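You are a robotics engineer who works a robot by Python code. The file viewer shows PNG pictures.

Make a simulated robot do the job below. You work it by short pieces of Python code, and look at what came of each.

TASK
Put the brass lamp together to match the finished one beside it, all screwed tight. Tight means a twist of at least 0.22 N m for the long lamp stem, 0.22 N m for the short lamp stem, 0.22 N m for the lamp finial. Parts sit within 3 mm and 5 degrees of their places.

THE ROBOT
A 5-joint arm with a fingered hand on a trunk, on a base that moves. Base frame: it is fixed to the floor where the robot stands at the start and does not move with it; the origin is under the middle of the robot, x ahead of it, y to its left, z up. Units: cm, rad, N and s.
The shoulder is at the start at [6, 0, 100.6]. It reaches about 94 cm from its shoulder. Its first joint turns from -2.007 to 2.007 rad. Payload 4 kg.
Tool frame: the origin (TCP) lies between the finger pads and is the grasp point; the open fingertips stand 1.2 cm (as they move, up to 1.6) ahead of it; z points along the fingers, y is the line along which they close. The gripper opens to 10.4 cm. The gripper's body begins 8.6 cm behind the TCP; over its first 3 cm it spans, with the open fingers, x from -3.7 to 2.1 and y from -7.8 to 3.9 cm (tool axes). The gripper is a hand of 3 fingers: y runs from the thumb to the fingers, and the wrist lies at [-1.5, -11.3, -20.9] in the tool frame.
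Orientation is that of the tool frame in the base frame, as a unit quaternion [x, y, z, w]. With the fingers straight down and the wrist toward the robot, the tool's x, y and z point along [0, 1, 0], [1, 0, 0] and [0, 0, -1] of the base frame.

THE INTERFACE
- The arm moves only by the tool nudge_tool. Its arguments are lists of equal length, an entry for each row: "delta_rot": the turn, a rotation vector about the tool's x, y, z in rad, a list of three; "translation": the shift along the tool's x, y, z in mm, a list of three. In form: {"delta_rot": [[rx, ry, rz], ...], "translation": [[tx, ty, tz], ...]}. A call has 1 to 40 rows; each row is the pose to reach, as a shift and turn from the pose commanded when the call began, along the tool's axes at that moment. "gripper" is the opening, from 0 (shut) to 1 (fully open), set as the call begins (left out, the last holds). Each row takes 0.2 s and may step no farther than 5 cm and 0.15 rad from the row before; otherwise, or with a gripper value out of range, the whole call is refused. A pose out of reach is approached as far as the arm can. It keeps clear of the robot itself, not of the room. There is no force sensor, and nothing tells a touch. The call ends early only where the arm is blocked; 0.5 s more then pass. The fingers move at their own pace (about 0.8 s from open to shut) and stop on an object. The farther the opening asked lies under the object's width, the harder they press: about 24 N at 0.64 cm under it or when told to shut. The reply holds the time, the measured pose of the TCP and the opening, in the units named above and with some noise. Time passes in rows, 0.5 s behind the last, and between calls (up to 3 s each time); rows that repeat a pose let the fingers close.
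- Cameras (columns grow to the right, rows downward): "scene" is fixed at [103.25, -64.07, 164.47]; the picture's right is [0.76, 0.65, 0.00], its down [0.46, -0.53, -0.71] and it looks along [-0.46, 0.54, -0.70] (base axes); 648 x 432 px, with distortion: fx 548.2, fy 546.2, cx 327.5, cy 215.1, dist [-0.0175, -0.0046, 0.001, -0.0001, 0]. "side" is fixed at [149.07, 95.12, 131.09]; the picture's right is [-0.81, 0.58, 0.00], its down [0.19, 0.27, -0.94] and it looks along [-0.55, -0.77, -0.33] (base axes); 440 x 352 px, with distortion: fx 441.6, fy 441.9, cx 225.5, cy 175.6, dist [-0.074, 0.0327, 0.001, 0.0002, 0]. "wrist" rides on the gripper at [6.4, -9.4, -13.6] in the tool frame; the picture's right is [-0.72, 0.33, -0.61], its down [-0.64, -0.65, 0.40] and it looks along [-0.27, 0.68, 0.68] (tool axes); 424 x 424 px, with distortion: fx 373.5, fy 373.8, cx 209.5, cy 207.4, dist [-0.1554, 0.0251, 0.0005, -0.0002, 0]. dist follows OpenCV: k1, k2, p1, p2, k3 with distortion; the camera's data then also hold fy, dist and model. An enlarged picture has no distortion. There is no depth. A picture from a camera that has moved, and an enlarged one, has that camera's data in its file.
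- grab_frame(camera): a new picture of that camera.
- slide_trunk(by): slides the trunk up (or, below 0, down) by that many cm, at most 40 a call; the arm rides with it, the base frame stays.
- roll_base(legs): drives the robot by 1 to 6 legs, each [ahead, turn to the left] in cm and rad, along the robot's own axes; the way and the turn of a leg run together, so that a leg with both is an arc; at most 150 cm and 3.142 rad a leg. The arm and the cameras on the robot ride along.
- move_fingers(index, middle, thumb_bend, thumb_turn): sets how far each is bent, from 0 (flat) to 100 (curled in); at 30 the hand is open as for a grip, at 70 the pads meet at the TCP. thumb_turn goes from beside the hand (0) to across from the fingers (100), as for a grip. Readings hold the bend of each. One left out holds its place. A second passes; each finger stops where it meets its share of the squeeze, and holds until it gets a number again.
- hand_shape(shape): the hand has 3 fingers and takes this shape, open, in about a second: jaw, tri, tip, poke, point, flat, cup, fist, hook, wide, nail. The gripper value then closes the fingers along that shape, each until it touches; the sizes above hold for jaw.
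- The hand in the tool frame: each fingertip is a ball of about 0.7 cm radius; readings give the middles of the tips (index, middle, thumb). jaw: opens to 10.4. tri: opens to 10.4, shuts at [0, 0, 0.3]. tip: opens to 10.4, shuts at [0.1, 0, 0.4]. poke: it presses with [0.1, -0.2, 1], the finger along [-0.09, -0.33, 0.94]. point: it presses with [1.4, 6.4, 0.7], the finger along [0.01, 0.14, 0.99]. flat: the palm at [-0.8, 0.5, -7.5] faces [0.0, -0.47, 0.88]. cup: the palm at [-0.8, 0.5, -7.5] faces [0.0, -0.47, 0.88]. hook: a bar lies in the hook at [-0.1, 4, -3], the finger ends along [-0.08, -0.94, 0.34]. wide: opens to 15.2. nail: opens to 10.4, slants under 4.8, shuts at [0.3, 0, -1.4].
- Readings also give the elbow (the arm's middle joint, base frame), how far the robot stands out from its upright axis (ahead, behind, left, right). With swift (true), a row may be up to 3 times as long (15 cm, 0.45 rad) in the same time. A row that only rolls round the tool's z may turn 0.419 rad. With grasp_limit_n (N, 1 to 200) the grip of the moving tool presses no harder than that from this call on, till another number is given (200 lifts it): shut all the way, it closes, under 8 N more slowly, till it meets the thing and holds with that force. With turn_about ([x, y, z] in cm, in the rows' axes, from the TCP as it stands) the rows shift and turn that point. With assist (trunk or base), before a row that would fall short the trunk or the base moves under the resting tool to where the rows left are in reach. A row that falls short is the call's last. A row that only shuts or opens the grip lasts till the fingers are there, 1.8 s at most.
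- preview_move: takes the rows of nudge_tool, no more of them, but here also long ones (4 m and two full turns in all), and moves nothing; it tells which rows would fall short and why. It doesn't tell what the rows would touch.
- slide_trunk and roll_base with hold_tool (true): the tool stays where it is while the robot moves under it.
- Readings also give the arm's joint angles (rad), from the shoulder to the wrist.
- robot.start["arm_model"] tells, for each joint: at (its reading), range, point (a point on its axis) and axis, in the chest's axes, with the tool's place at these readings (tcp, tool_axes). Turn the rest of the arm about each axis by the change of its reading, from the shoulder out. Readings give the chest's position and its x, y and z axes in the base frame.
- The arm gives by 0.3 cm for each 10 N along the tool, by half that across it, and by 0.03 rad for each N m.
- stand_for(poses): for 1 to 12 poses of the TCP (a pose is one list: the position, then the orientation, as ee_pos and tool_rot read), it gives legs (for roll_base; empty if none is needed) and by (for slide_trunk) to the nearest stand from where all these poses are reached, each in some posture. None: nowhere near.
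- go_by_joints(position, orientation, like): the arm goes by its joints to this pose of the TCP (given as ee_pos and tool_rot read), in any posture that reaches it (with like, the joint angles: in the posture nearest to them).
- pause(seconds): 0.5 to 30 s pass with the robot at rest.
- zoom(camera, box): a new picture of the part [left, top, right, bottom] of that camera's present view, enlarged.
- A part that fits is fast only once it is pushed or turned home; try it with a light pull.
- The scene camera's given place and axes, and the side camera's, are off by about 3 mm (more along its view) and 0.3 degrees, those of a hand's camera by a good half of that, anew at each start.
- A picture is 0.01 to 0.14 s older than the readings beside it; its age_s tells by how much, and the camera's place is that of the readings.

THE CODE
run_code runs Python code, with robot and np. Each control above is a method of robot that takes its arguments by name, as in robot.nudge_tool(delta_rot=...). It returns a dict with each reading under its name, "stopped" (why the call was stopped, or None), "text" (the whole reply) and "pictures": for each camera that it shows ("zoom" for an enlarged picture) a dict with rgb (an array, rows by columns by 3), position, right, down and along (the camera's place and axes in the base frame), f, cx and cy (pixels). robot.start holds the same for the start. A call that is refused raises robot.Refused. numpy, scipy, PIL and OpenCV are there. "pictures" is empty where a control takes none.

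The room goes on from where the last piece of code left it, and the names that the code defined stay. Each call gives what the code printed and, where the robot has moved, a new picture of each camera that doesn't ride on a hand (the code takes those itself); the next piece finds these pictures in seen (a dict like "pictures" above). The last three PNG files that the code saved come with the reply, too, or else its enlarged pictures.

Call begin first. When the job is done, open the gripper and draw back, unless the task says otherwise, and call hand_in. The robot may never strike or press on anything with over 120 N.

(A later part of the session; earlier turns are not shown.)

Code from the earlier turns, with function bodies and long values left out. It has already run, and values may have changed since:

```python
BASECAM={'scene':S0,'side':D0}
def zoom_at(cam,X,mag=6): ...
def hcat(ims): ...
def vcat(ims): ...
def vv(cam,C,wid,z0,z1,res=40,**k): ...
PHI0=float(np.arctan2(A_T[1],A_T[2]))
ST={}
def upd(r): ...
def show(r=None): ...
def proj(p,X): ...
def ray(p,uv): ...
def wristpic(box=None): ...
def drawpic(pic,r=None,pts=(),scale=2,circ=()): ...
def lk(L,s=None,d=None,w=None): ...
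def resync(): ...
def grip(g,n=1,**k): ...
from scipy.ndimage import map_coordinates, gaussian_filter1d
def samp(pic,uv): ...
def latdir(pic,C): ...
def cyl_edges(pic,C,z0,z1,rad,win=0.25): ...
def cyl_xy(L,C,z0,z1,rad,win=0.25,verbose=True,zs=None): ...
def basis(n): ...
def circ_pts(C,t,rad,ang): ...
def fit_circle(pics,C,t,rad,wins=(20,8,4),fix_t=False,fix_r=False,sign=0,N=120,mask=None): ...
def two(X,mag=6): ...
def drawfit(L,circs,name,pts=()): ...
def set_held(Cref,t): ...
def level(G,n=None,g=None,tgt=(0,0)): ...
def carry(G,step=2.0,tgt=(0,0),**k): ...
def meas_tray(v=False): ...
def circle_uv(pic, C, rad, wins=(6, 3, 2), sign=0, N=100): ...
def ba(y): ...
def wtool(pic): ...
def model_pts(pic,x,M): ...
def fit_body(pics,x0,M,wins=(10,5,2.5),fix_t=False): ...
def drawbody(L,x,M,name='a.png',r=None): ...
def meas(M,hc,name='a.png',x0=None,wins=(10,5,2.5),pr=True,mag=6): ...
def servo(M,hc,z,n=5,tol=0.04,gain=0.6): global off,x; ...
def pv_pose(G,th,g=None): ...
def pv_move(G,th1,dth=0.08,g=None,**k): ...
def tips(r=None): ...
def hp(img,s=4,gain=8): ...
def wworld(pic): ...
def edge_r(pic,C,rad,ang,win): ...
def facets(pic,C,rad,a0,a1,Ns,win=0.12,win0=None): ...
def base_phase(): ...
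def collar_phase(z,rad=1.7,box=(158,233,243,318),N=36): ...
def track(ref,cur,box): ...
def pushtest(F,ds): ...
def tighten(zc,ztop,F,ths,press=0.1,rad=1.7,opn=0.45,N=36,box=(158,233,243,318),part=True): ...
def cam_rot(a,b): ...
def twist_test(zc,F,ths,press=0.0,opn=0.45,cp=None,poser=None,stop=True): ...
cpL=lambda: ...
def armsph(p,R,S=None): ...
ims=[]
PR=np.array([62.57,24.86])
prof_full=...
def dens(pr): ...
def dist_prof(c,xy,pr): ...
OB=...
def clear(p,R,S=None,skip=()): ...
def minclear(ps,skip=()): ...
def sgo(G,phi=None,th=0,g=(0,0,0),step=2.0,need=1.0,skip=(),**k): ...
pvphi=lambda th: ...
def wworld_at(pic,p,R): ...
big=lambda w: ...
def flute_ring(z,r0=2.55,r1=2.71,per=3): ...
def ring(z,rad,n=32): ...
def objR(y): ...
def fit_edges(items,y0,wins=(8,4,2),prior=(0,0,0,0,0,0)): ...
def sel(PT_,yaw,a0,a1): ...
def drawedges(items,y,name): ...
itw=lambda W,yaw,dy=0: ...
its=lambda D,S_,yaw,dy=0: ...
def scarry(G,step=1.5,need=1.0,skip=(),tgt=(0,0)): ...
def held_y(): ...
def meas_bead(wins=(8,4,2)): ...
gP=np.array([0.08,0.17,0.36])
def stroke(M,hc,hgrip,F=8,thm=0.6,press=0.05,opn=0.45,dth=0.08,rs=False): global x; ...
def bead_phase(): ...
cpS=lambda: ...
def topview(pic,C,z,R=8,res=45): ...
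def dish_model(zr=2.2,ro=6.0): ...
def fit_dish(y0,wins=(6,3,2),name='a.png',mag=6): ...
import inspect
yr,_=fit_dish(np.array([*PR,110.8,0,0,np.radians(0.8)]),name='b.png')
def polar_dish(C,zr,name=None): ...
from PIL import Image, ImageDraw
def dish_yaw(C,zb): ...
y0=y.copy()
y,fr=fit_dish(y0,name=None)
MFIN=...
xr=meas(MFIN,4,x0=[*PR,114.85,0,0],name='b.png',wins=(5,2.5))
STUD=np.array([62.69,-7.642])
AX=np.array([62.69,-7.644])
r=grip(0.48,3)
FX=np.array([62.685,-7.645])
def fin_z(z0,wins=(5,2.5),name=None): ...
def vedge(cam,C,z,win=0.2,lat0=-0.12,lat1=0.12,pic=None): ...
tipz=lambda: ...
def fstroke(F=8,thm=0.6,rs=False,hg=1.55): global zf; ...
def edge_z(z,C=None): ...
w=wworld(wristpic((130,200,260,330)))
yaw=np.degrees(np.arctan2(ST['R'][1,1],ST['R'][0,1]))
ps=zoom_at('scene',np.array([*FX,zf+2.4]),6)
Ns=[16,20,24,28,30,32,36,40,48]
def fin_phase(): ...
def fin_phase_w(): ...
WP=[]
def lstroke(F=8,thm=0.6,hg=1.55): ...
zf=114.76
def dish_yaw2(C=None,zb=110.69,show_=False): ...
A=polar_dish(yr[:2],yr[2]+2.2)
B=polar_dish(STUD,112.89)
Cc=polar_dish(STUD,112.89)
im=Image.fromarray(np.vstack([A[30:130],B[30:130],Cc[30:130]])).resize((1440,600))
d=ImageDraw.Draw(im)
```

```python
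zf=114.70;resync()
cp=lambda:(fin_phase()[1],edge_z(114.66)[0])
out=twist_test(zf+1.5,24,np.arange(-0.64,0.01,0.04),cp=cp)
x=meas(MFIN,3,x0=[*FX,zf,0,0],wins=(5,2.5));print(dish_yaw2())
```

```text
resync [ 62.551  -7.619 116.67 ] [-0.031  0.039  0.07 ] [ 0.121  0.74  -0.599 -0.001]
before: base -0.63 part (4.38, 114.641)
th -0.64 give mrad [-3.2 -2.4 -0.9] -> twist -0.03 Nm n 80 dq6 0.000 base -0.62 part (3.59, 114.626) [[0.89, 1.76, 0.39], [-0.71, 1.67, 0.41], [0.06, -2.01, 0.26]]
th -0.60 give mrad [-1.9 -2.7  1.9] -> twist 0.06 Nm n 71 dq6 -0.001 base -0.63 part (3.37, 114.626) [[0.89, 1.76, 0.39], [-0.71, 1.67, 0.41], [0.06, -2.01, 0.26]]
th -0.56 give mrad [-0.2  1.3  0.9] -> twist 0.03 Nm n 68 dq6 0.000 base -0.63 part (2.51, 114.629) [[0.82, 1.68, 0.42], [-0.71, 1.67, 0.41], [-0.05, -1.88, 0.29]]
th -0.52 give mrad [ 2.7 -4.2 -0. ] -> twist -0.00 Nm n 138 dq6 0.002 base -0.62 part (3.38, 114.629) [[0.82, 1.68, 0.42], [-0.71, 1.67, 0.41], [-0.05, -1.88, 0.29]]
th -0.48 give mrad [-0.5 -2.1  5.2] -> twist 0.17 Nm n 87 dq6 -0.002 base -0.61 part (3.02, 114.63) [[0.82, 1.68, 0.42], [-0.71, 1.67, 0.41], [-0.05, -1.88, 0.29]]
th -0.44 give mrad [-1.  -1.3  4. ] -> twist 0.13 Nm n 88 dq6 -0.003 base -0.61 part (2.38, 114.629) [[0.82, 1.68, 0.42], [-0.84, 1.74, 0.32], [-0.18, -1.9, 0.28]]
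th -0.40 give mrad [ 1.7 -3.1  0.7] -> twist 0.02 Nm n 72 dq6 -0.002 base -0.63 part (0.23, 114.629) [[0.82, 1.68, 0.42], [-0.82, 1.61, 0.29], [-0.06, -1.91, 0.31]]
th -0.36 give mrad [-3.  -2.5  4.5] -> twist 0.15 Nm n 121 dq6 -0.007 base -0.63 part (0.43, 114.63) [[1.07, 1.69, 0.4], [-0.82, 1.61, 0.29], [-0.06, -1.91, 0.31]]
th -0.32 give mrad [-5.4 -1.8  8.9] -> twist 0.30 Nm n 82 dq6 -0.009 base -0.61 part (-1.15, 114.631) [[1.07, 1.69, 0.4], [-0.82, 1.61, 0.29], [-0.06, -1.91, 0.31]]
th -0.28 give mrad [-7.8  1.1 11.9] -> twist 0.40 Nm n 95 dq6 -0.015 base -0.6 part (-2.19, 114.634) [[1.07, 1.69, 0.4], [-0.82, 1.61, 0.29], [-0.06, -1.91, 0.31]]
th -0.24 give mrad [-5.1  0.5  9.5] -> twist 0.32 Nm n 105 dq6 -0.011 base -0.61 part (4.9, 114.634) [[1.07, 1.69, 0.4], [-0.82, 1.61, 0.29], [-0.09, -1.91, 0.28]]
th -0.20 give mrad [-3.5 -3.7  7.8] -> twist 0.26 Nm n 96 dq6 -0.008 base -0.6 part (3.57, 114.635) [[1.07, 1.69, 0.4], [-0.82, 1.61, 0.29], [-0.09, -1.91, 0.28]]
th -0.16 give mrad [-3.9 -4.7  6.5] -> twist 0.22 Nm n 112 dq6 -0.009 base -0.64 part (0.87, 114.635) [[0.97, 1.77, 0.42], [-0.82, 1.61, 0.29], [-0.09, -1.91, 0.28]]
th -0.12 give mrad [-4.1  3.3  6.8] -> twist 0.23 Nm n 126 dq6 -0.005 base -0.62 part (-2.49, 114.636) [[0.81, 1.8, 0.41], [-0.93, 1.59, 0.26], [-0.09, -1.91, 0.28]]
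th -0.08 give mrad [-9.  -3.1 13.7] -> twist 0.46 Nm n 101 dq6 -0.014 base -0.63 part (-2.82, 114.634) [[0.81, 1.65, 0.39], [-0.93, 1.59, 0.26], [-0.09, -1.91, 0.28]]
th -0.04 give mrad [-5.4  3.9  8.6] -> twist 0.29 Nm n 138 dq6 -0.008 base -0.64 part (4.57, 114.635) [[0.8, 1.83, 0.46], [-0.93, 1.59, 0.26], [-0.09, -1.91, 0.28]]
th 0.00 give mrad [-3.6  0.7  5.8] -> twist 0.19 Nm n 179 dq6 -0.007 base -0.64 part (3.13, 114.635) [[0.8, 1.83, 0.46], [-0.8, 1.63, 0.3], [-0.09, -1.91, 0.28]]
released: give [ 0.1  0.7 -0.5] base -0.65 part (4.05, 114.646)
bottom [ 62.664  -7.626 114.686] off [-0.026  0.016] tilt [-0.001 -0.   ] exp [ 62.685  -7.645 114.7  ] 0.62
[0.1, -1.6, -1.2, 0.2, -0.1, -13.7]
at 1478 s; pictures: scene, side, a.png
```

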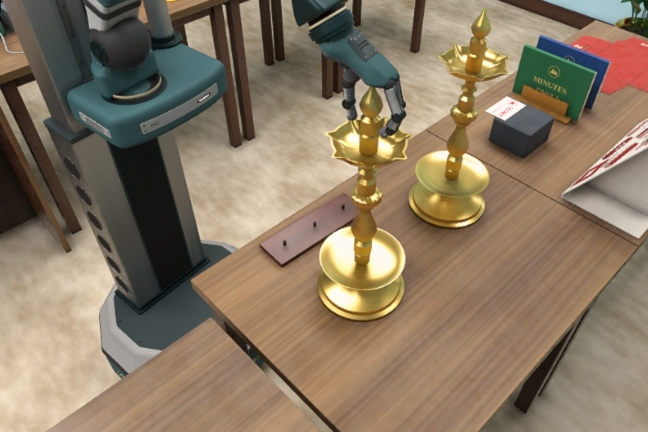

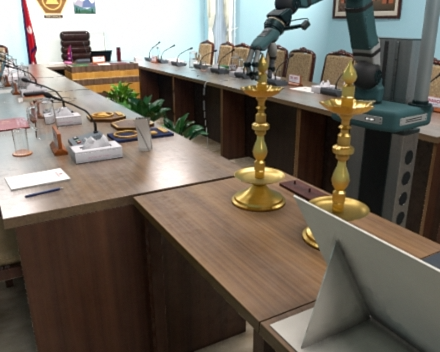

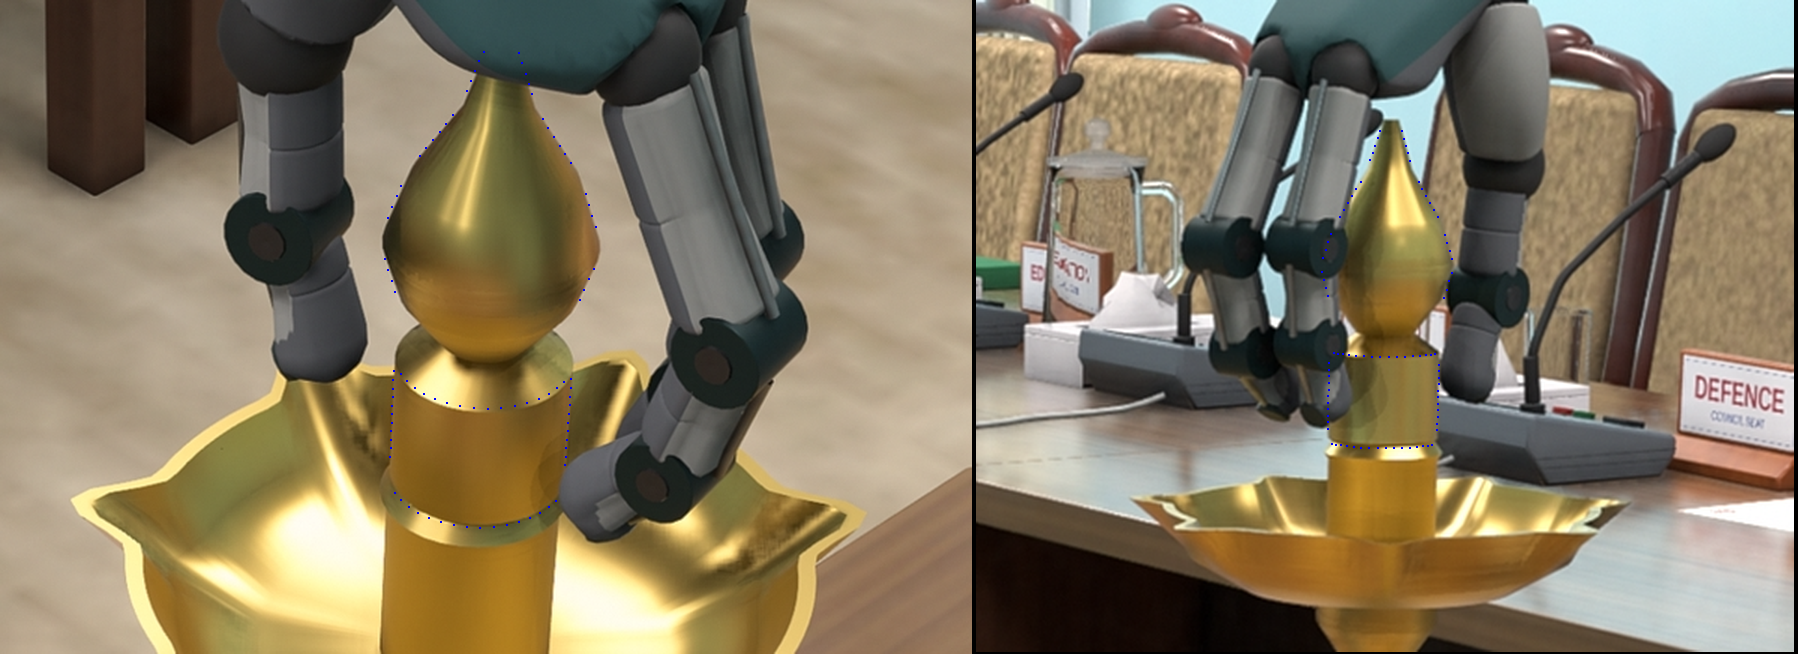

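```python
resync()
out2=twist_test(zf+1.5,24,np.arange(-0.64,0.01,0.04),cp=cp)
x=meas(MFIN,3,x0=[*FX,zf,0,0],wins=(5,2.5));print(dish_yaw2(),out2[8:,2].mean()/0.03)
```

```text
resync [ 62.505  -7.802 116.603] [0.005 0.062 0.117] [ 0.077  0.646 -0.004  0.003]
before: base -0.64 part (3.97, 114.646)
th -0.64 give mrad [ 2.9 -4.4 -1.4] -> twist -0.05 Nm n 75 dq6 0.002 base -0.65 part (3.94, 114.629) [[0.94, 1.61, 0.54], [-0.75, 1.73, 0.45], [0.12, -1.91, 0.26]]
th -0.60 give mrad [-0.3 -1.7  2.8] -> twist 0.09 Nm n 79 dq6 -0.002 base -0.65 part (4.3, 114.63) [[0.9, 1.64, 0.37], [-0.75, 1.73, 0.45], [0.02, -2.04, 0.29]]
th -0.56 give mrad [ 4.2 -3.  -4.1] -> twist -0.14 Nm n 82 dq6 0.003 base -0.64 part (3.1, 114.629) [[0.9, 1.64, 0.37], [-0.75, 1.73, 0.45], [-0.13, -2.03, 0.31]]
th -0.52 give mrad [-2.3 -6.8  5.4] -> twist 0.18 Nm n 142 dq6 -0.002 base -0.65 part (3.08, 114.63) [[0.9, 1.64, 0.37], [-0.75, 1.73, 0.45], [-0.13, -2.03, 0.31]]
th -0.48 give mrad [ 0.6 -2.5  1.5] -> twist 0.05 Nm n 84 dq6 -0.002 base -0.66 part (2.89, 114.63) [[0.9, 1.64, 0.37], [-0.75, 1.73, 0.45], [-0.14, -2.0, 0.37]]
th -0.44 give mrad [-1.7 -3.8  3.2] -> twist 0.11 Nm n 65 dq6 -0.002 base -0.65 part (3.14, 114.63) [[0.9, 1.64, 0.37], [-0.92, 1.66, 0.41], [-0.14, -2.0, 0.37]]
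th -0.40 give mrad [ 2.1 -9.7  0.5] -> twist 0.02 Nm n 74 dq6 0.002 base -0.66 part (3.04, 114.631) [[0.9, 1.64, 0.37], [-0.92, 1.66, 0.41], [-0.19, -1.96, 0.2]]
th -0.36 give mrad [-5.2 -0.9 10.4] -> twist 0.35 Nm n 118 dq6 -0.007 base -0.65 part (2.62, 114.631) [[0.88, 1.48, 0.53], [-0.92, 1.66, 0.41], [0.0, -1.96, 0.29]]
th -0.32 give mrad [-3.2  2.   8.9] -> twist 0.30 Nm n 89 dq6 -0.007 base -0.65 part (2.72, 114.63) [[0.88, 1.48, 0.53], [-0.92, 1.66, 0.41], [-0.14, -2.01, 0.33]]
th -0.28 give mrad [-1.2  3.7  3.6] -> twist 0.12 Nm n 116 dq6 -0.002 base -0.66 part (2.21, 114.631) [[0.88, 1.48, 0.53], [-0.92, 1.66, 0.41], [-0.02, -1.89, 0.24]]
th -0.24 give mrad [-2.   1.   5.8] -> twist 0.19 Nm n 99 dq6 -0.002 base -0.65 part (1.6, 114.631) [[0.88, 1.48, 0.53], [-0.92, 1.66, 0.41], [-0.02, -1.89, 0.24]]
th -0.20 give mrad [-3.6 -2.3  8.1] -> twist 0.27 Nm n 96 dq6 -0.005 base -0.66 part (1.03, 114.631) [[0.88, 1.48, 0.53], [-0.92, 1.66, 0.41], [-0.02, -1.89, 0.24]]
th -0.16 give mrad [-0.2  1.6  4.9] -> twist 0.16 Nm n 93 dq6 -0.002 base -0.66 part (-0.6, 114.634) [[0.88, 1.48, 0.53], [-0.92, 1.66, 0.41], [-0.02, -1.89, 0.24]]
th -0.12 give mrad [-0.6 -3.2  4.4] -> twist 0.15 Nm n 101 dq6 -0.002 base -0.66 part (-1.72, 114.634) [[0.88, 1.48, 0.53], [-0.92, 1.66, 0.41], [-0.02, -1.89, 0.24]]
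th -0.08 give mrad [-5.8 -6.   9.7] -> twist 0.32 Nm n 111 dq6 -0.009 base -0.64 part (-3.19, 114.631) [[0.88, 1.48, 0.53], [-0.92, 1.66, 0.41], [-0.02, -1.89, 0.24]]
th -0.04 give mrad [-1.9 -3.7  6.3] -> twist 0.21 Nm n 129 dq6 -0.007 base -0.66 part (-4.9, 114.634) [[0.88, 1.48, 0.53], [-0.92, 1.66, 0.41], [-0.03, -1.92, 0.3]]
th 0.00 give mrad [-1.7  1.6  6.6] -> twist 0.22 Nm n 163 dq6 -0.009 base -0.7 part (3.93, 114.634) [[0.88, 1.48, 0.53], [-0.92, 1.66, 0.41], [-0.03, -1.92, 0.3]]
released: give [ 3.2  1.1 -4.6] base -0.7 part (-4.86, 114.65)
bottom [ 62.655  -7.618 114.696] off [-0.035  0.024] tilt [ 0.001 -0.001] exp [ 62.685  -7.645 114.7  ] 0.6
[-0.9, -1.6, -2.2, -0.8, -1.1, -14.0] 0.21601007066971625
at 1510 s; pictures: scene, side, a.png
```

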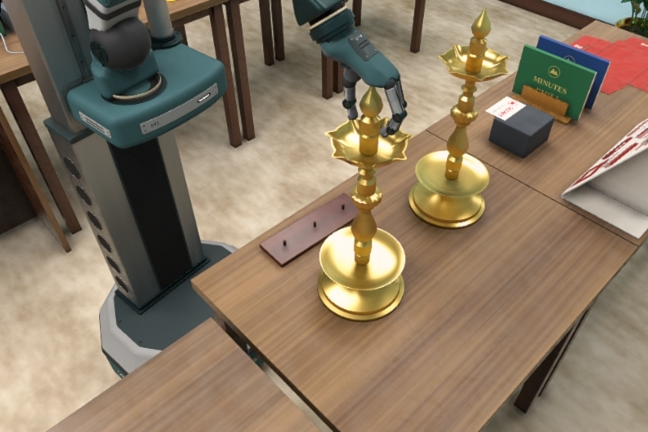

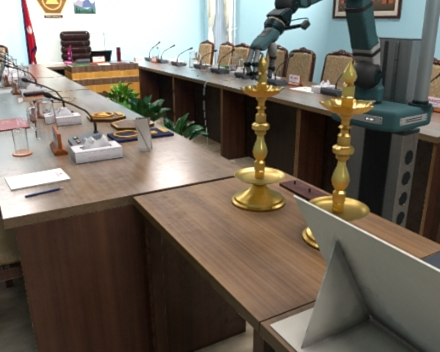

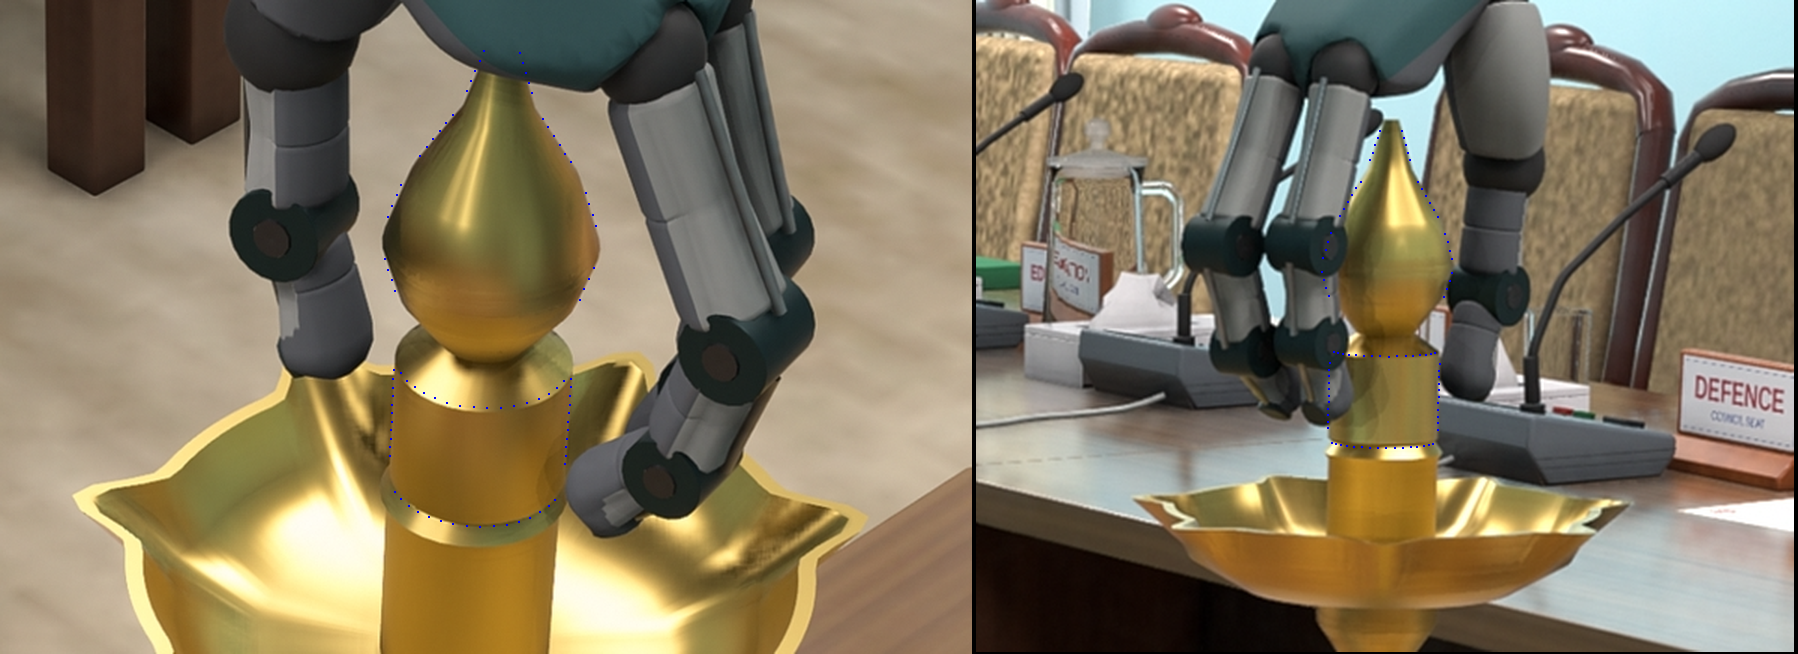

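```python
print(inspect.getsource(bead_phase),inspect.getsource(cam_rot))
print('bead',bead_phase())
AX=np.array([62.675,-7.635])
resync()
out3=twist_test(zf+1.5,24,np.arange(-0.40,0.045,0.03),cp=cp)
x=meas(MFIN,3,x0=[*FX,zf,0,0],wins=(5,2.5));print(dish_yaw2(),out3[6:,2].mean()/0.03,'bead',bead_phase())
```

```text
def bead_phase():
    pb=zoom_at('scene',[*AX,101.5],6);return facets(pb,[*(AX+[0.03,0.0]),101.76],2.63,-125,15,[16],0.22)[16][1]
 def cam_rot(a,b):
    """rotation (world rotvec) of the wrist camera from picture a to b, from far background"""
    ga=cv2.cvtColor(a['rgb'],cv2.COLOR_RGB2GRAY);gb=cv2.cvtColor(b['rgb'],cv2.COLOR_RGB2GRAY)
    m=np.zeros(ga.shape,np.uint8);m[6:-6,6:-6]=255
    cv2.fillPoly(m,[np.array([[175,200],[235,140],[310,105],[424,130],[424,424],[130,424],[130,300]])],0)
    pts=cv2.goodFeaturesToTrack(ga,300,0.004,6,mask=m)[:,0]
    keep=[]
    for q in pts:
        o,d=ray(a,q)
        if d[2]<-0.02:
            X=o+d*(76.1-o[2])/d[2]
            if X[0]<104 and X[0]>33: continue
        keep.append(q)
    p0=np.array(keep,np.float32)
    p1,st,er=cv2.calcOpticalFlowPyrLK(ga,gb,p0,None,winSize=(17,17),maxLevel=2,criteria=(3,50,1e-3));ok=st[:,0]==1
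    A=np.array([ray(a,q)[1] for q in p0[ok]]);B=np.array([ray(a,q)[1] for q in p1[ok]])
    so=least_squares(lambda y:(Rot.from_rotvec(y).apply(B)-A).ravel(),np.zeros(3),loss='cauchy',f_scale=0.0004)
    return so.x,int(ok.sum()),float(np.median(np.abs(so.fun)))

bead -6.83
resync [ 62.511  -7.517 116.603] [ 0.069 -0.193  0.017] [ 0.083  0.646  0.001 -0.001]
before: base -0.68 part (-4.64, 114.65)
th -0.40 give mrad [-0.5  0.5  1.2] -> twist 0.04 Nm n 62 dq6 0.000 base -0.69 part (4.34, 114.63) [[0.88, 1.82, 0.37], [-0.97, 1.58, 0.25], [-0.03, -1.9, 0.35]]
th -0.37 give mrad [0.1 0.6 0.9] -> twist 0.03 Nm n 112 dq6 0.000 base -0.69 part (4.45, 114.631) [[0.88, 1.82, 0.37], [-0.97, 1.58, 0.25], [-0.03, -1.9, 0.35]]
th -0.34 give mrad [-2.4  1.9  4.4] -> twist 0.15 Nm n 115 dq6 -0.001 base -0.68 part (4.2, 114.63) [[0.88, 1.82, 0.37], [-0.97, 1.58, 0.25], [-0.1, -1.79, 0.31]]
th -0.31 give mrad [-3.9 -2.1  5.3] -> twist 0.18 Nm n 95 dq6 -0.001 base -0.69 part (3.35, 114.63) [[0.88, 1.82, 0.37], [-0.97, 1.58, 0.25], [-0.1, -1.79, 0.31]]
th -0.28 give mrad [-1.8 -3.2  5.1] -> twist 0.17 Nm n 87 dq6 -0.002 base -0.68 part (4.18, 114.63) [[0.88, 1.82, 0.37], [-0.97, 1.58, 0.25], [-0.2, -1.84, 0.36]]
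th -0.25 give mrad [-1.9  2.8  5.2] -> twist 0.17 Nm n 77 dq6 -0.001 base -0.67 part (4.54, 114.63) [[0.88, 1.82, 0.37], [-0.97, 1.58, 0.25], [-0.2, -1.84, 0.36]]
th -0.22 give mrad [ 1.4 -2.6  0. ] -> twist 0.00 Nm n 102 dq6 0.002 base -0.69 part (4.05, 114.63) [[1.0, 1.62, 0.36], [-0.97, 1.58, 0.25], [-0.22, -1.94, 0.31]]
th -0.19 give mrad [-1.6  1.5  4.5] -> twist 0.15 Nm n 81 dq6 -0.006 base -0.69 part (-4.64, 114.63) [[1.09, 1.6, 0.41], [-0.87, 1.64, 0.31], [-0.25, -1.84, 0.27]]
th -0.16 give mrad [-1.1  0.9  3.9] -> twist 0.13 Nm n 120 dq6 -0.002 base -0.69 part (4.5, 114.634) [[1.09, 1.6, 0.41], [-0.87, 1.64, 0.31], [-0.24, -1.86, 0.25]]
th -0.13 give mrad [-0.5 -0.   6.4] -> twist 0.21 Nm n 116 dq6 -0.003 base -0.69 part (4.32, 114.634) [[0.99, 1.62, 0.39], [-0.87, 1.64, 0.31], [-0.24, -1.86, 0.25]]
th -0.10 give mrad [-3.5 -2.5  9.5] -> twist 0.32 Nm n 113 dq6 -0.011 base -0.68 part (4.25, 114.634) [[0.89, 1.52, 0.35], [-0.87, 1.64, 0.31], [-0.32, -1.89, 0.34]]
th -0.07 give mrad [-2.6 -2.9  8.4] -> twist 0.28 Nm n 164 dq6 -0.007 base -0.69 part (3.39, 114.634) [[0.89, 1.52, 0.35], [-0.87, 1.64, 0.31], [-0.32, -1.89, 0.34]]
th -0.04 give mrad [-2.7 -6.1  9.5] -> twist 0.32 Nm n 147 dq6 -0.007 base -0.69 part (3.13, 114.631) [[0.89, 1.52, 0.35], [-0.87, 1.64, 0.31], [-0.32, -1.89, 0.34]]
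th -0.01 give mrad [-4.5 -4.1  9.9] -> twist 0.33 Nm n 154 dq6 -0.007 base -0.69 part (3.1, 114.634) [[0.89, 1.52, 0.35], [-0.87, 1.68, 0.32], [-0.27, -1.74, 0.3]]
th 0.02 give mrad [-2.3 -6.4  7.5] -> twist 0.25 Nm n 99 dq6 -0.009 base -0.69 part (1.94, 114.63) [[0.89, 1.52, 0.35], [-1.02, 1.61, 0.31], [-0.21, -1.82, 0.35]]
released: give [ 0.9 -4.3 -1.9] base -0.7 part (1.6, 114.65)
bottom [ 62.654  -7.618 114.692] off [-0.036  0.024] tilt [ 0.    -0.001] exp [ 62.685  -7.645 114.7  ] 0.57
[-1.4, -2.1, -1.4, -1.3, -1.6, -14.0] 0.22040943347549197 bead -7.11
at 1536 s; pictures: scene, side, a.png
```

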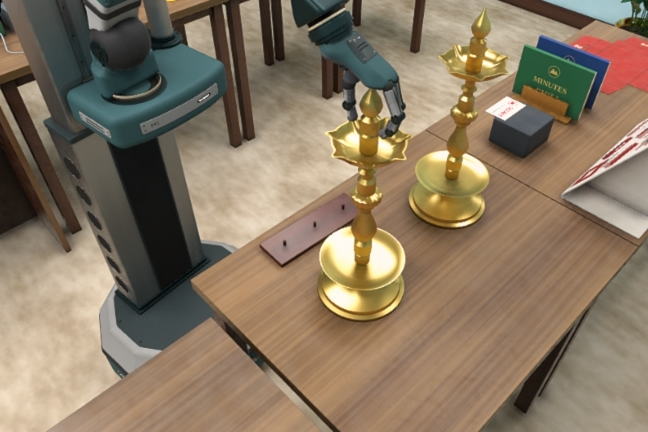

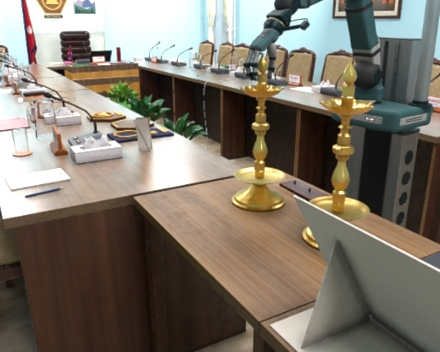

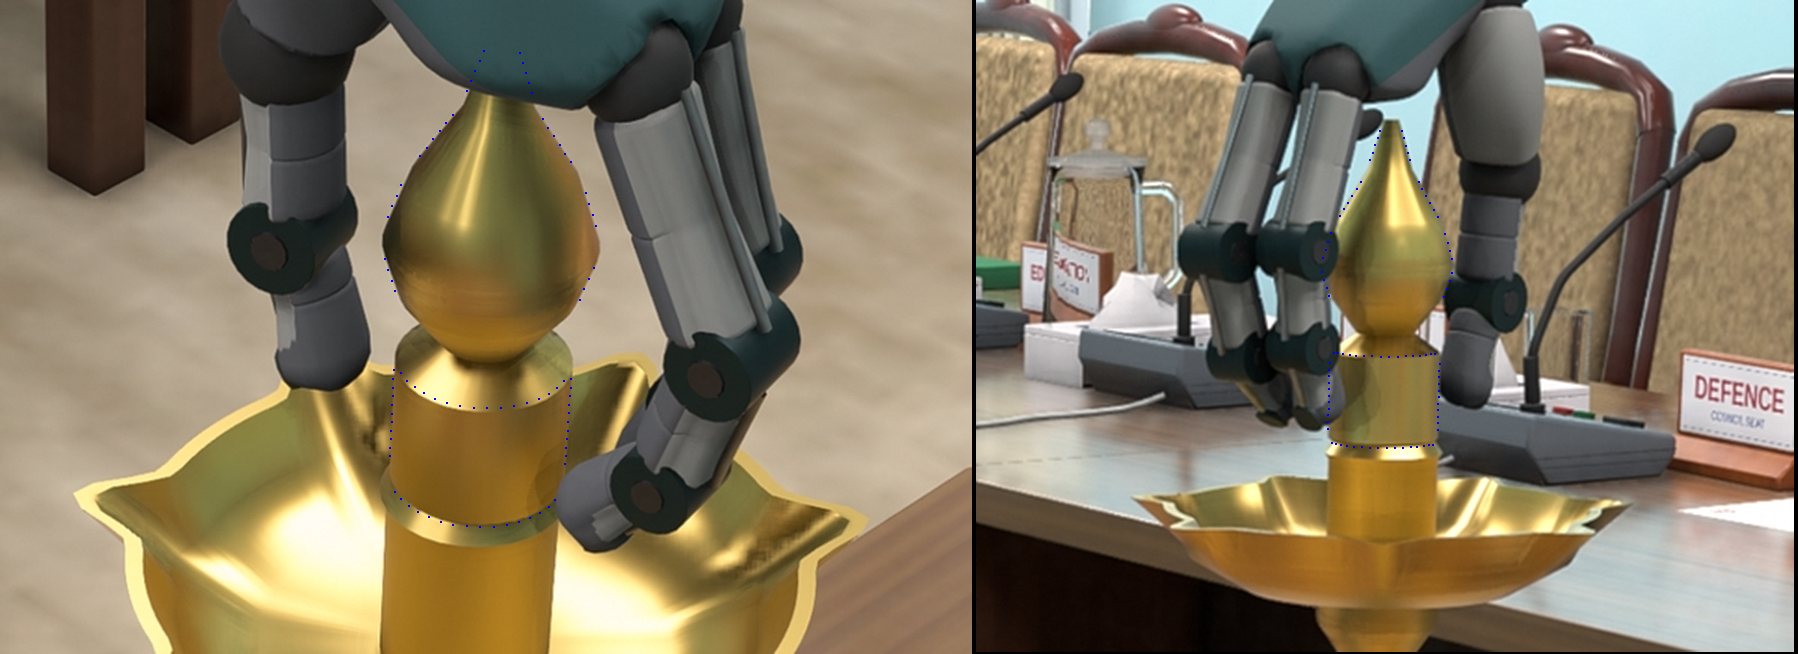

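```python
AX=np.array([62.665,-7.625])
resync()
out4=twist_test(zf+1.5,24,np.arange(-0.52,0.07,0.03),cp=cp)
x=meas(MFIN,3,x0=[*FX,zf,0,0],wins=(5,2.5));print(dish_yaw2(),'last 6 mean',out4[-6:,2].mean()/0.03,'bead',bead_phase())
```

```text
resync [ 62.521  -7.706 116.58 ] [ 0.059 -0.154 -0.09 ] [ 0.079  0.646  0.02  -0.   ]
before: base -0.7 part (1.32, 114.649)
th -0.52 give mrad [-3.3 -2.8  6.4] -> twist 0.21 Nm n 128 dq6 -0.006 base -0.7 part (1.9, 114.634) [[0.84, 1.64, 0.39], [-0.9, 1.64, 0.42], [-0.19, -1.84, 0.31]]
th -0.49 give mrad [-1.4  0.4  3.5] -> twist 0.12 Nm n 95 dq6 -0.002 base -0.71 part (2.53, 114.634) [[0.84, 1.64, 0.39], [-0.9, 1.64, 0.42], [-0.19, -1.84, 0.31]]
th -0.46 give mrad [2.4 0.5 0.7] -> twist 0.02 Nm n 72 dq6 0.000 base -0.69 part (2.34, 114.634) [[0.84, 1.64, 0.39], [-0.9, 1.64, 0.42], [-0.03, -2.04, 0.25]]
th -0.43 give mrad [-1.2  2.5  3.1] -> twist 0.10 Nm n 107 dq6 -0.004 base -0.69 part (2.14, 114.634) [[0.84, 1.64, 0.39], [-0.9, 1.64, 0.42], [-0.03, -2.04, 0.25]]
th -0.40 give mrad [-3.2 -4.   6.9] -> twist 0.23 Nm n 81 dq6 -0.005 base -0.7 part (2.11, 114.631) [[0.84, 1.64, 0.39], [-0.9, 1.64, 0.42], [-0.03, -2.04, 0.25]]
th -0.37 give mrad [ 5.4  1.3 -4.1] -> twist -0.14 Nm n 84 dq6 0.007 base -0.7 part (2.18, 114.631) [[1.0, 1.69, 0.41], [-0.9, 1.64, 0.42], [-0.03, -1.84, 0.29]]
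th -0.34 give mrad [ 1.4  0.9 -0.3] -> twist -0.01 Nm n 102 dq6 0.001 base -0.71 part (1.23, 114.631) [[1.0, 1.69, 0.41], [-0.9, 1.64, 0.42], [-0.03, -1.84, 0.29]]
th -0.31 give mrad [-2.8  4.5  7.7] -> twist 0.26 Nm n 101 dq6 -0.005 base -0.72 part (1.54, 114.635) [[1.0, 1.69, 0.41], [-0.9, 1.64, 0.42], [-0.03, -1.84, 0.29]]
th -0.28 give mrad [-3.1 -1.8  6.8] -> twist 0.23 Nm n 93 dq6 -0.005 base -0.73 part (1.52, 114.635) [[0.93, 1.55, 0.46], [-0.9, 1.64, 0.42], [-0.03, -1.84, 0.29]]
th -0.25 give mrad [-2.  -2.5  9. ] -> twist 0.30 Nm n 92 dq6 -0.004 base -0.72 part (1.76, 114.635) [[0.93, 1.55, 0.46], [-0.9, 1.64, 0.42], [-0.14, -1.9, 0.3]]
th -0.22 give mrad [-1.7 -0.8  7. ] -> twist 0.23 Nm n 78 dq6 -0.004 base -0.73 part (1.27, 114.635) [[0.93, 1.55, 0.46], [-0.9, 1.64, 0.42], [-0.14, -1.9, 0.3]]
th -0.19 give mrad [-2.2 -0.9 10. ] -> twist 0.33 Nm n 95 dq6 -0.009 base -0.73 part (1.31, 114.634) [[0.93, 1.55, 0.46], [-0.9, 1.64, 0.42], [-0.14, -1.9, 0.3]]
th -0.16 give mrad [-3.6 -0.6 10.3] -> twist 0.34 Nm n 108 dq6 -0.005 base -0.73 part (0.3, 114.634) [[0.93, 1.52, 0.41], [-0.9, 1.64, 0.42], [-0.14, -1.9, 0.3]]
th -0.13 give mrad [-3.8 -2.5  9. ] -> twist 0.30 Nm n 115 dq6 -0.007 base -0.72 part (1.52, 114.635) [[0.93, 1.52, 0.41], [-0.9, 1.64, 0.42], [-0.08, -1.94, 0.3]]
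th -0.10 give mrad [-0.3 -0.3  8.9] -> twist 0.30 Nm n 95 dq6 -0.003 base -0.72 part (1.22, 114.635) [[0.93, 1.52, 0.41], [-0.9, 1.64, 0.42], [-0.08, -1.94, 0.3]]
th -0.07 give mrad [-2.7 -2.3 10.1] -> twist 0.34 Nm n 153 dq6 -0.005 base -0.7 part (1.59, 114.635) [[0.93, 1.52, 0.41], [-0.9, 1.64, 0.42], [-0.08, -1.94, 0.3]]
th -0.04 give mrad [-2.6 -3.9 10.9] -> twist 0.36 Nm n 135 dq6 -0.007 base -0.7 part (1.13, 114.634) [[0.93, 1.52, 0.41], [-0.91, 1.76, 0.43], [-0.08, -1.94, 0.3]]
th -0.01 give mrad [-4.9 -2.1 12.1] -> twist 0.40 Nm n 157 dq6 -0.008 base -0.69 part (1.41, 114.634) [[0.93, 1.52, 0.41], [-0.91, 1.76, 0.43], [-0.08, -1.88, 0.36]]
th 0.02 give mrad [-2.2 -3.6 11.5] -> twist 0.38 Nm n 157 dq6 -0.007 base -0.69 part (1.4, 114.634) [[0.93, 1.52, 0.41], [-0.91, 1.76, 0.43], [-0.08, -1.88, 0.36]]
th 0.05 give mrad [-4.4  0.6 14.1] -> twist 0.47 Nm n 141 dq6 -0.009 base -0.69 part (0.9, 114.635) [[0.93, 1.52, 0.41], [-0.91, 1.76, 0.43], [-0.23, -1.95, 0.26]]
released: give [-1.   3.7  4.7] base -0.71 part (1.33, 114.651)
bottom [ 62.648  -7.616 114.686] off [-0.042  0.026] tilt [ 0. -0.] exp [ 62.685  -7.645 114.7  ] 0.58
[-2.0, -1.5, -1.9, -1.9, -2.3, -14.0] last 6 mean 0.3757721837820554 bead -7.62
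at 1566 s; pictures: scene, side, a.png
```

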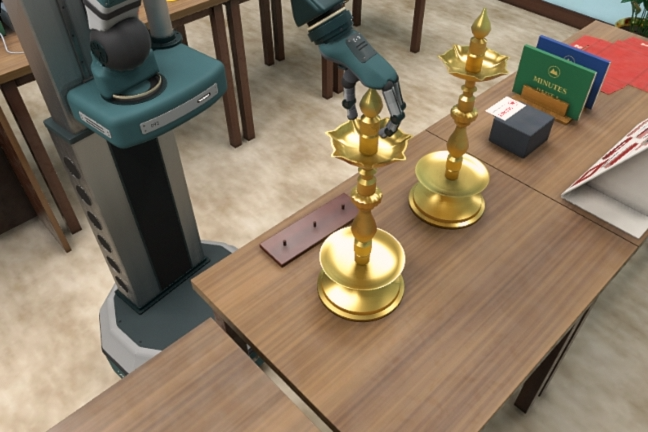

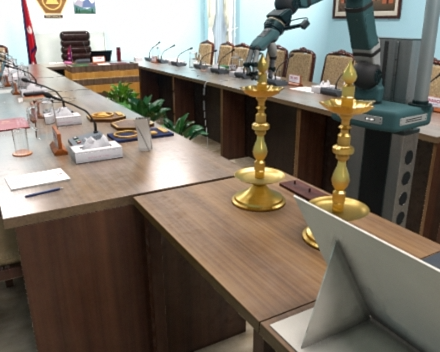

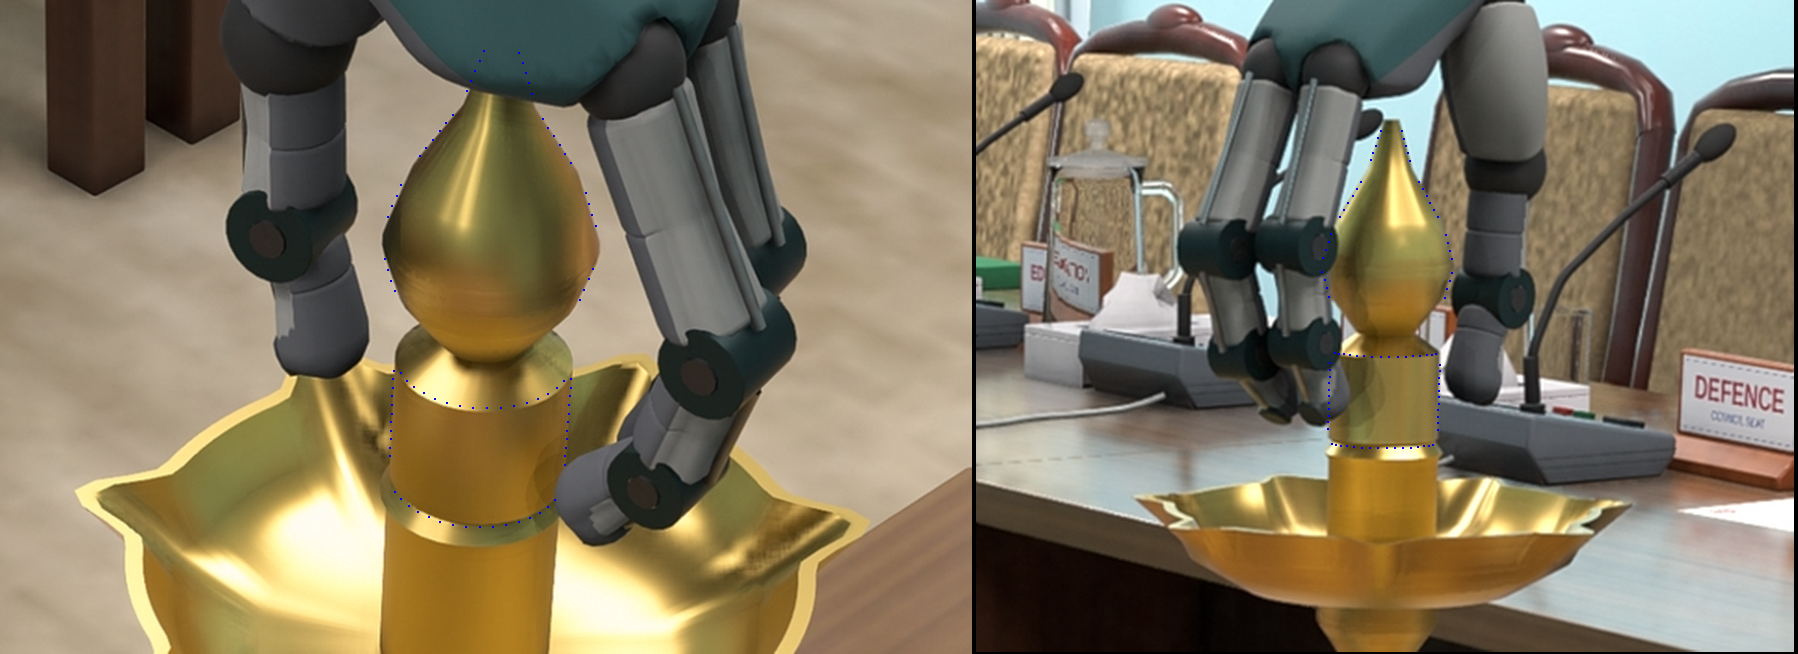

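```python
grip(0.6,2)
pv_move([*AX,zf+1.6],0.0,0.05)
pv_move([*AX,128],0.0,0.05)
OB['new']=[AX,dens(prof_full)]
sgo([44,-12,128],PHI0,0,gP)
grip(1.0,3)
r=upd(robot.roll_base(legs=[[-6,0]]));print(r['stopped'],r['robot x, y, heading']);resync()
robot.pause(seconds=3)
xn=meas(MFIN,3,x0=[*AX,zf,0,0],wins=(5,2.5),name=None);xr=meas(MFIN,4,x0=[*PR,114.85,0,0],name=None,wins=(5,2.5))
y0=y.copy();y0[5]=np.radians(-2);yn,_=fit_dish(y0,name=None);yr2,_=fit_dish(yr,name=None)
ims=[vv('side',AX,19,75,125,22),vv('side',PR,19,75,125,22),vv('scene',AX,19,70,125,20),vv('scene',PR,19,70,125,20)]
hcat(ims).save('a.png')
```

```text
Traceback (most recent call last):
  File "code105", line 5, in <module>
    sgo([44,-12,128],PHI0,0,gP)
    ~~~^^^^^^^^^^^^^^^^^^^^^^^^
  File "code52", line 9, in sgo
    ps=path(G,phi,th,g,step);check(ps);m=minclear(ps,skip);print('clear',m)
                             ~~~~~^^^^
  File "code10", line 4, in check
    if k is None or not k['ok']: raise RuntimeError(f'unreachable row {i} {p} {f(k)}')
                                 ^^^^^^^^^^^^^^^^^^^^^^^^^^^^^^^^^^^^^^^^^^^^^^^^^^^^^
RuntimeError: unreachable row 9 [ 43.83  -12.081 128.36 ] {'psi': 0.006, 'q1': -0.334, 'q3': 1.925, 'q5': 0.904, 'D': 45.8, 'ok': np.False_}
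at 1572 s; pictures: scene, side
```

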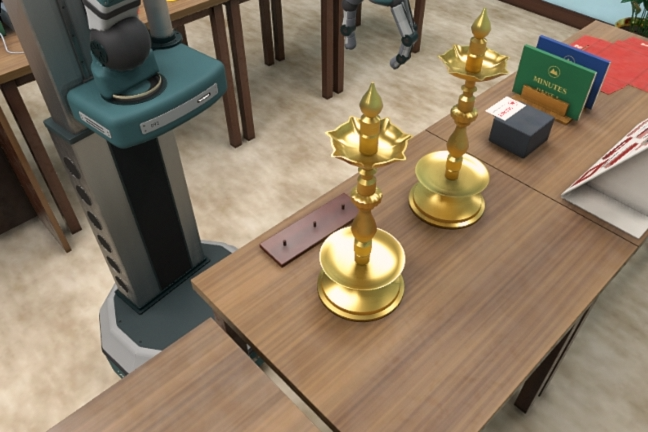

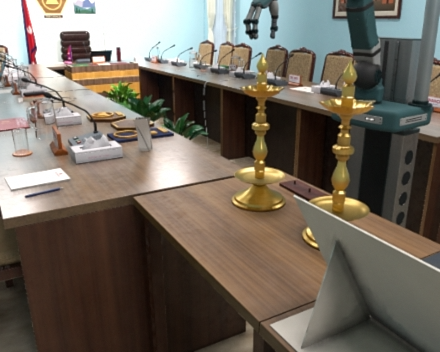

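```python
sgo([49,-11,128],PHI0,0,gP)
sgo([45,-12,123],PHI0,0,gP)
grip(1.0,3)
r=upd(robot.roll_base(legs=[[-5,0]]));print(r['stopped'],r['robot x, y, heading']);resync()
upd(robot.pause(seconds=3));show()
xn=meas(MFIN,3,x0=[*AX,zf,0,0],wins=(5,2.5),name=None);xr=meas(MFIN,4,x0=[*PR,114.85,0,0],name=None,wins=(5,2.5))
y0=y.copy();y0[5]=np.radians(-2);yn,_=fit_dish(y0,name=None);yr2,_=fit_dish(yr,name=None)
ims=[vv('side',AX,19,75,125,22),vv('side',PR,19,75,125,22),vv('scene',AX,19,70,125,20),vv('scene',PR,19,70,125,20)]
hcat(ims).save('a.png')
```

```text
clear {'new': (4.7, 9), 'ref': (28.8, 9)}
clear {'new': (11.0, 9), 'ref': (32.6, 9)}
None [-6.08, -14.14, 0.016]
resync [ 39.93  -12.098 123.369] [ 0.03  -0.012  0.041] [0.007 0.646 0.003 0.001]
t 1585.9 ee [ 39.95 -12.11 123.41] err [ 0.02  -0.012  0.041] roterr [-0.001  0.002  0.   ] toolz [-0.001  0.001 -1.   ] open 9.8 tips [[0.91, 5.89, 0.26], [-0.91, 5.83, 0.34], [-0.04, -5.91, 0.21]] q [0.007, -0.307, 0.0, 2.044, 0.0, 0.759, 0.003] chest [-6.4, -14.01, 113.0]
bottom [ 62.653  -7.617 114.677] off [-0.037  0.025] tilt [-0.    -0.001] exp [ 62.665  -7.625 114.7  ] 0.67
bottom [ 62.579  24.886 114.831] off [-0.111 32.528] tilt [-0.001  0.001] exp [ 62.57  24.86 114.85] 0.77
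dish [ 62.619  -7.648 110.681] off [-0.071 -0.006] tilt [-0.001  0.   ] yaw -1.9 0.63
dish [ 62.585  24.847 110.809] off [-0.105 32.489] tilt [-0.001 -0.   ] yaw 0.8 0.61
at 1586 s; pictures: scene, side, a.png
```

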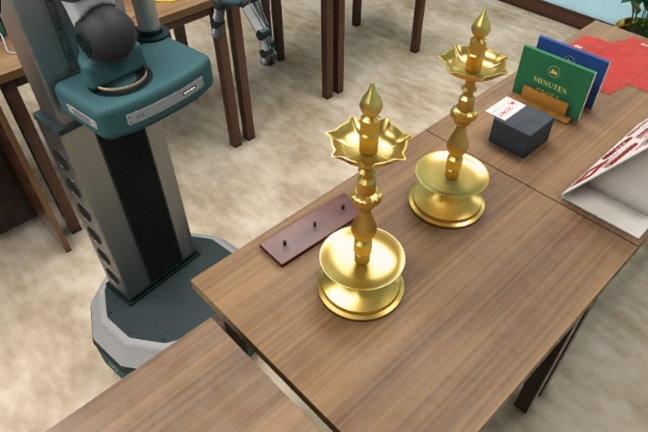

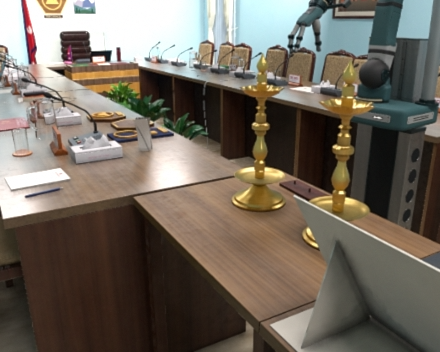

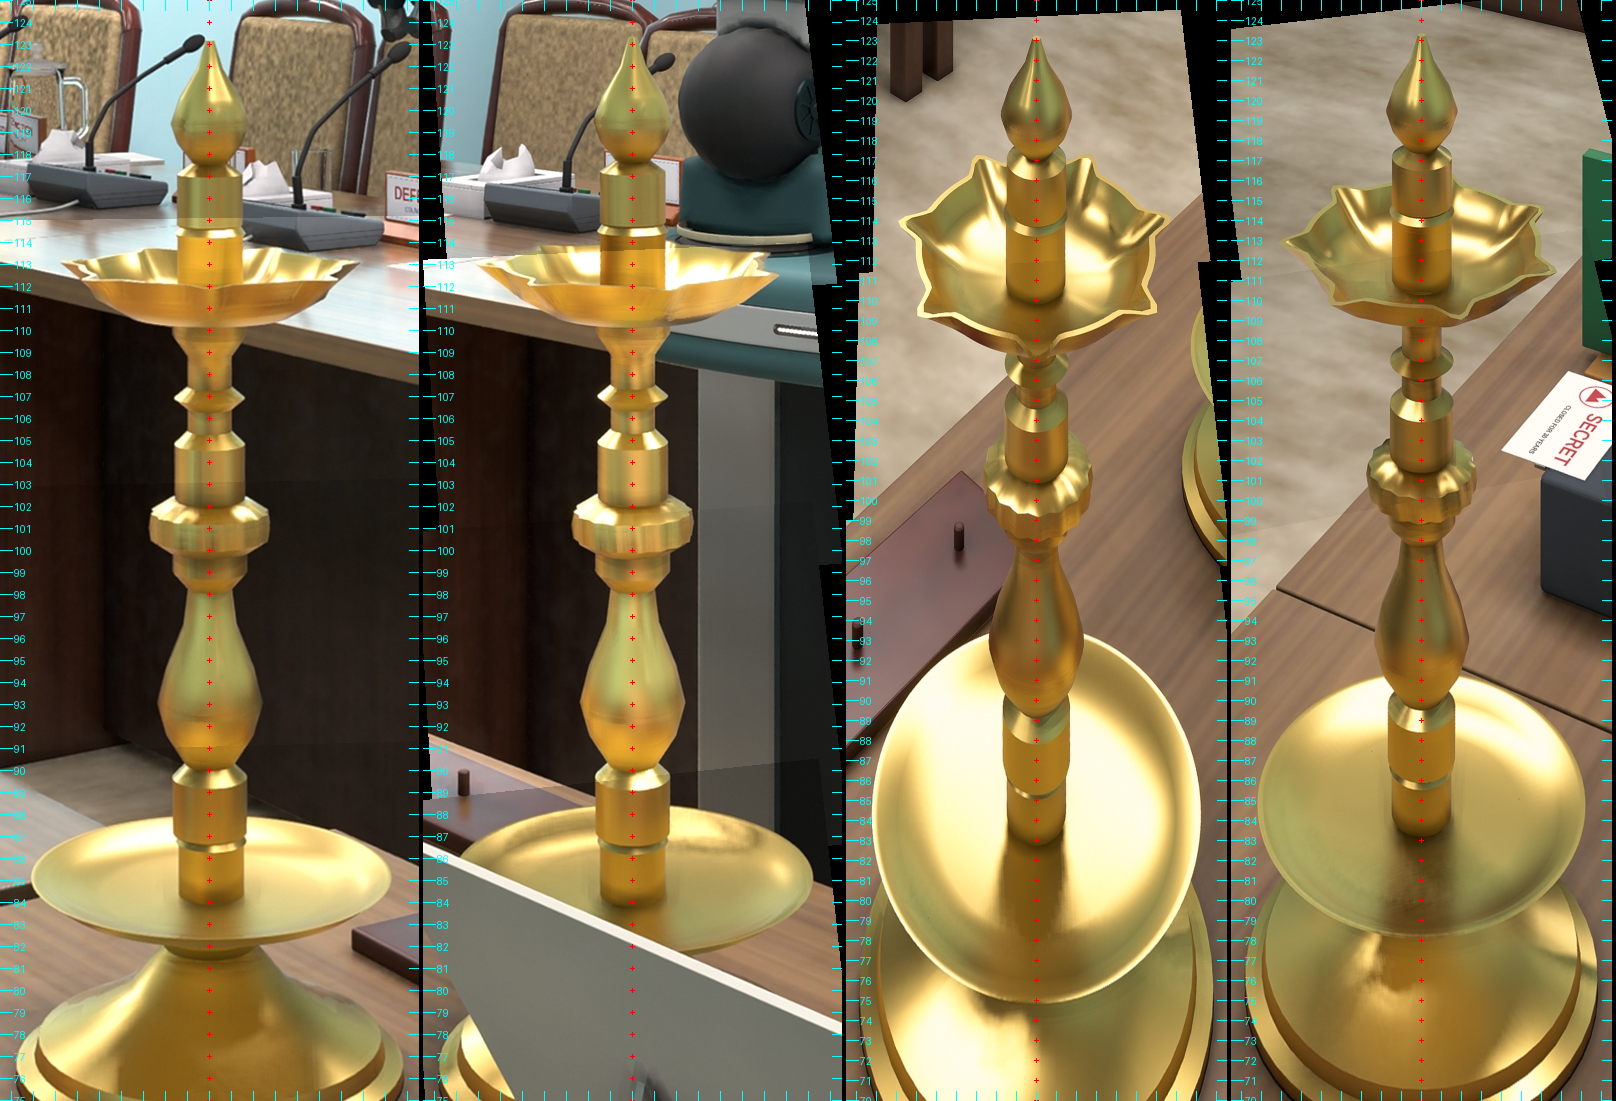

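```python
rows=[]
for c in('scene','side'):
    a=robot.start['pictures'][c]['rgb'];b=robot.grab_frame(camera=c)['pictures'][c]['rgb']
    d=np.clip(np.abs(a.astype(int)-b.astype(int))*3,0,255).astype(np.uint8)
    rows.append(hcat([Image.fromarray(i) for i in(a,b,d)]))
vcat(rows).save('a.png')
print('bead new',bead_phase(),'ref',facets(zoom_at('scene',[*PR,101.5],6),[*PR,101.8],2.63,-125,15,[16],0.22)[16])
```

```text
bead new -7.57 ref (0.0644, -0.82, 0.0142)
at 1586 s; pictures: a.png
```

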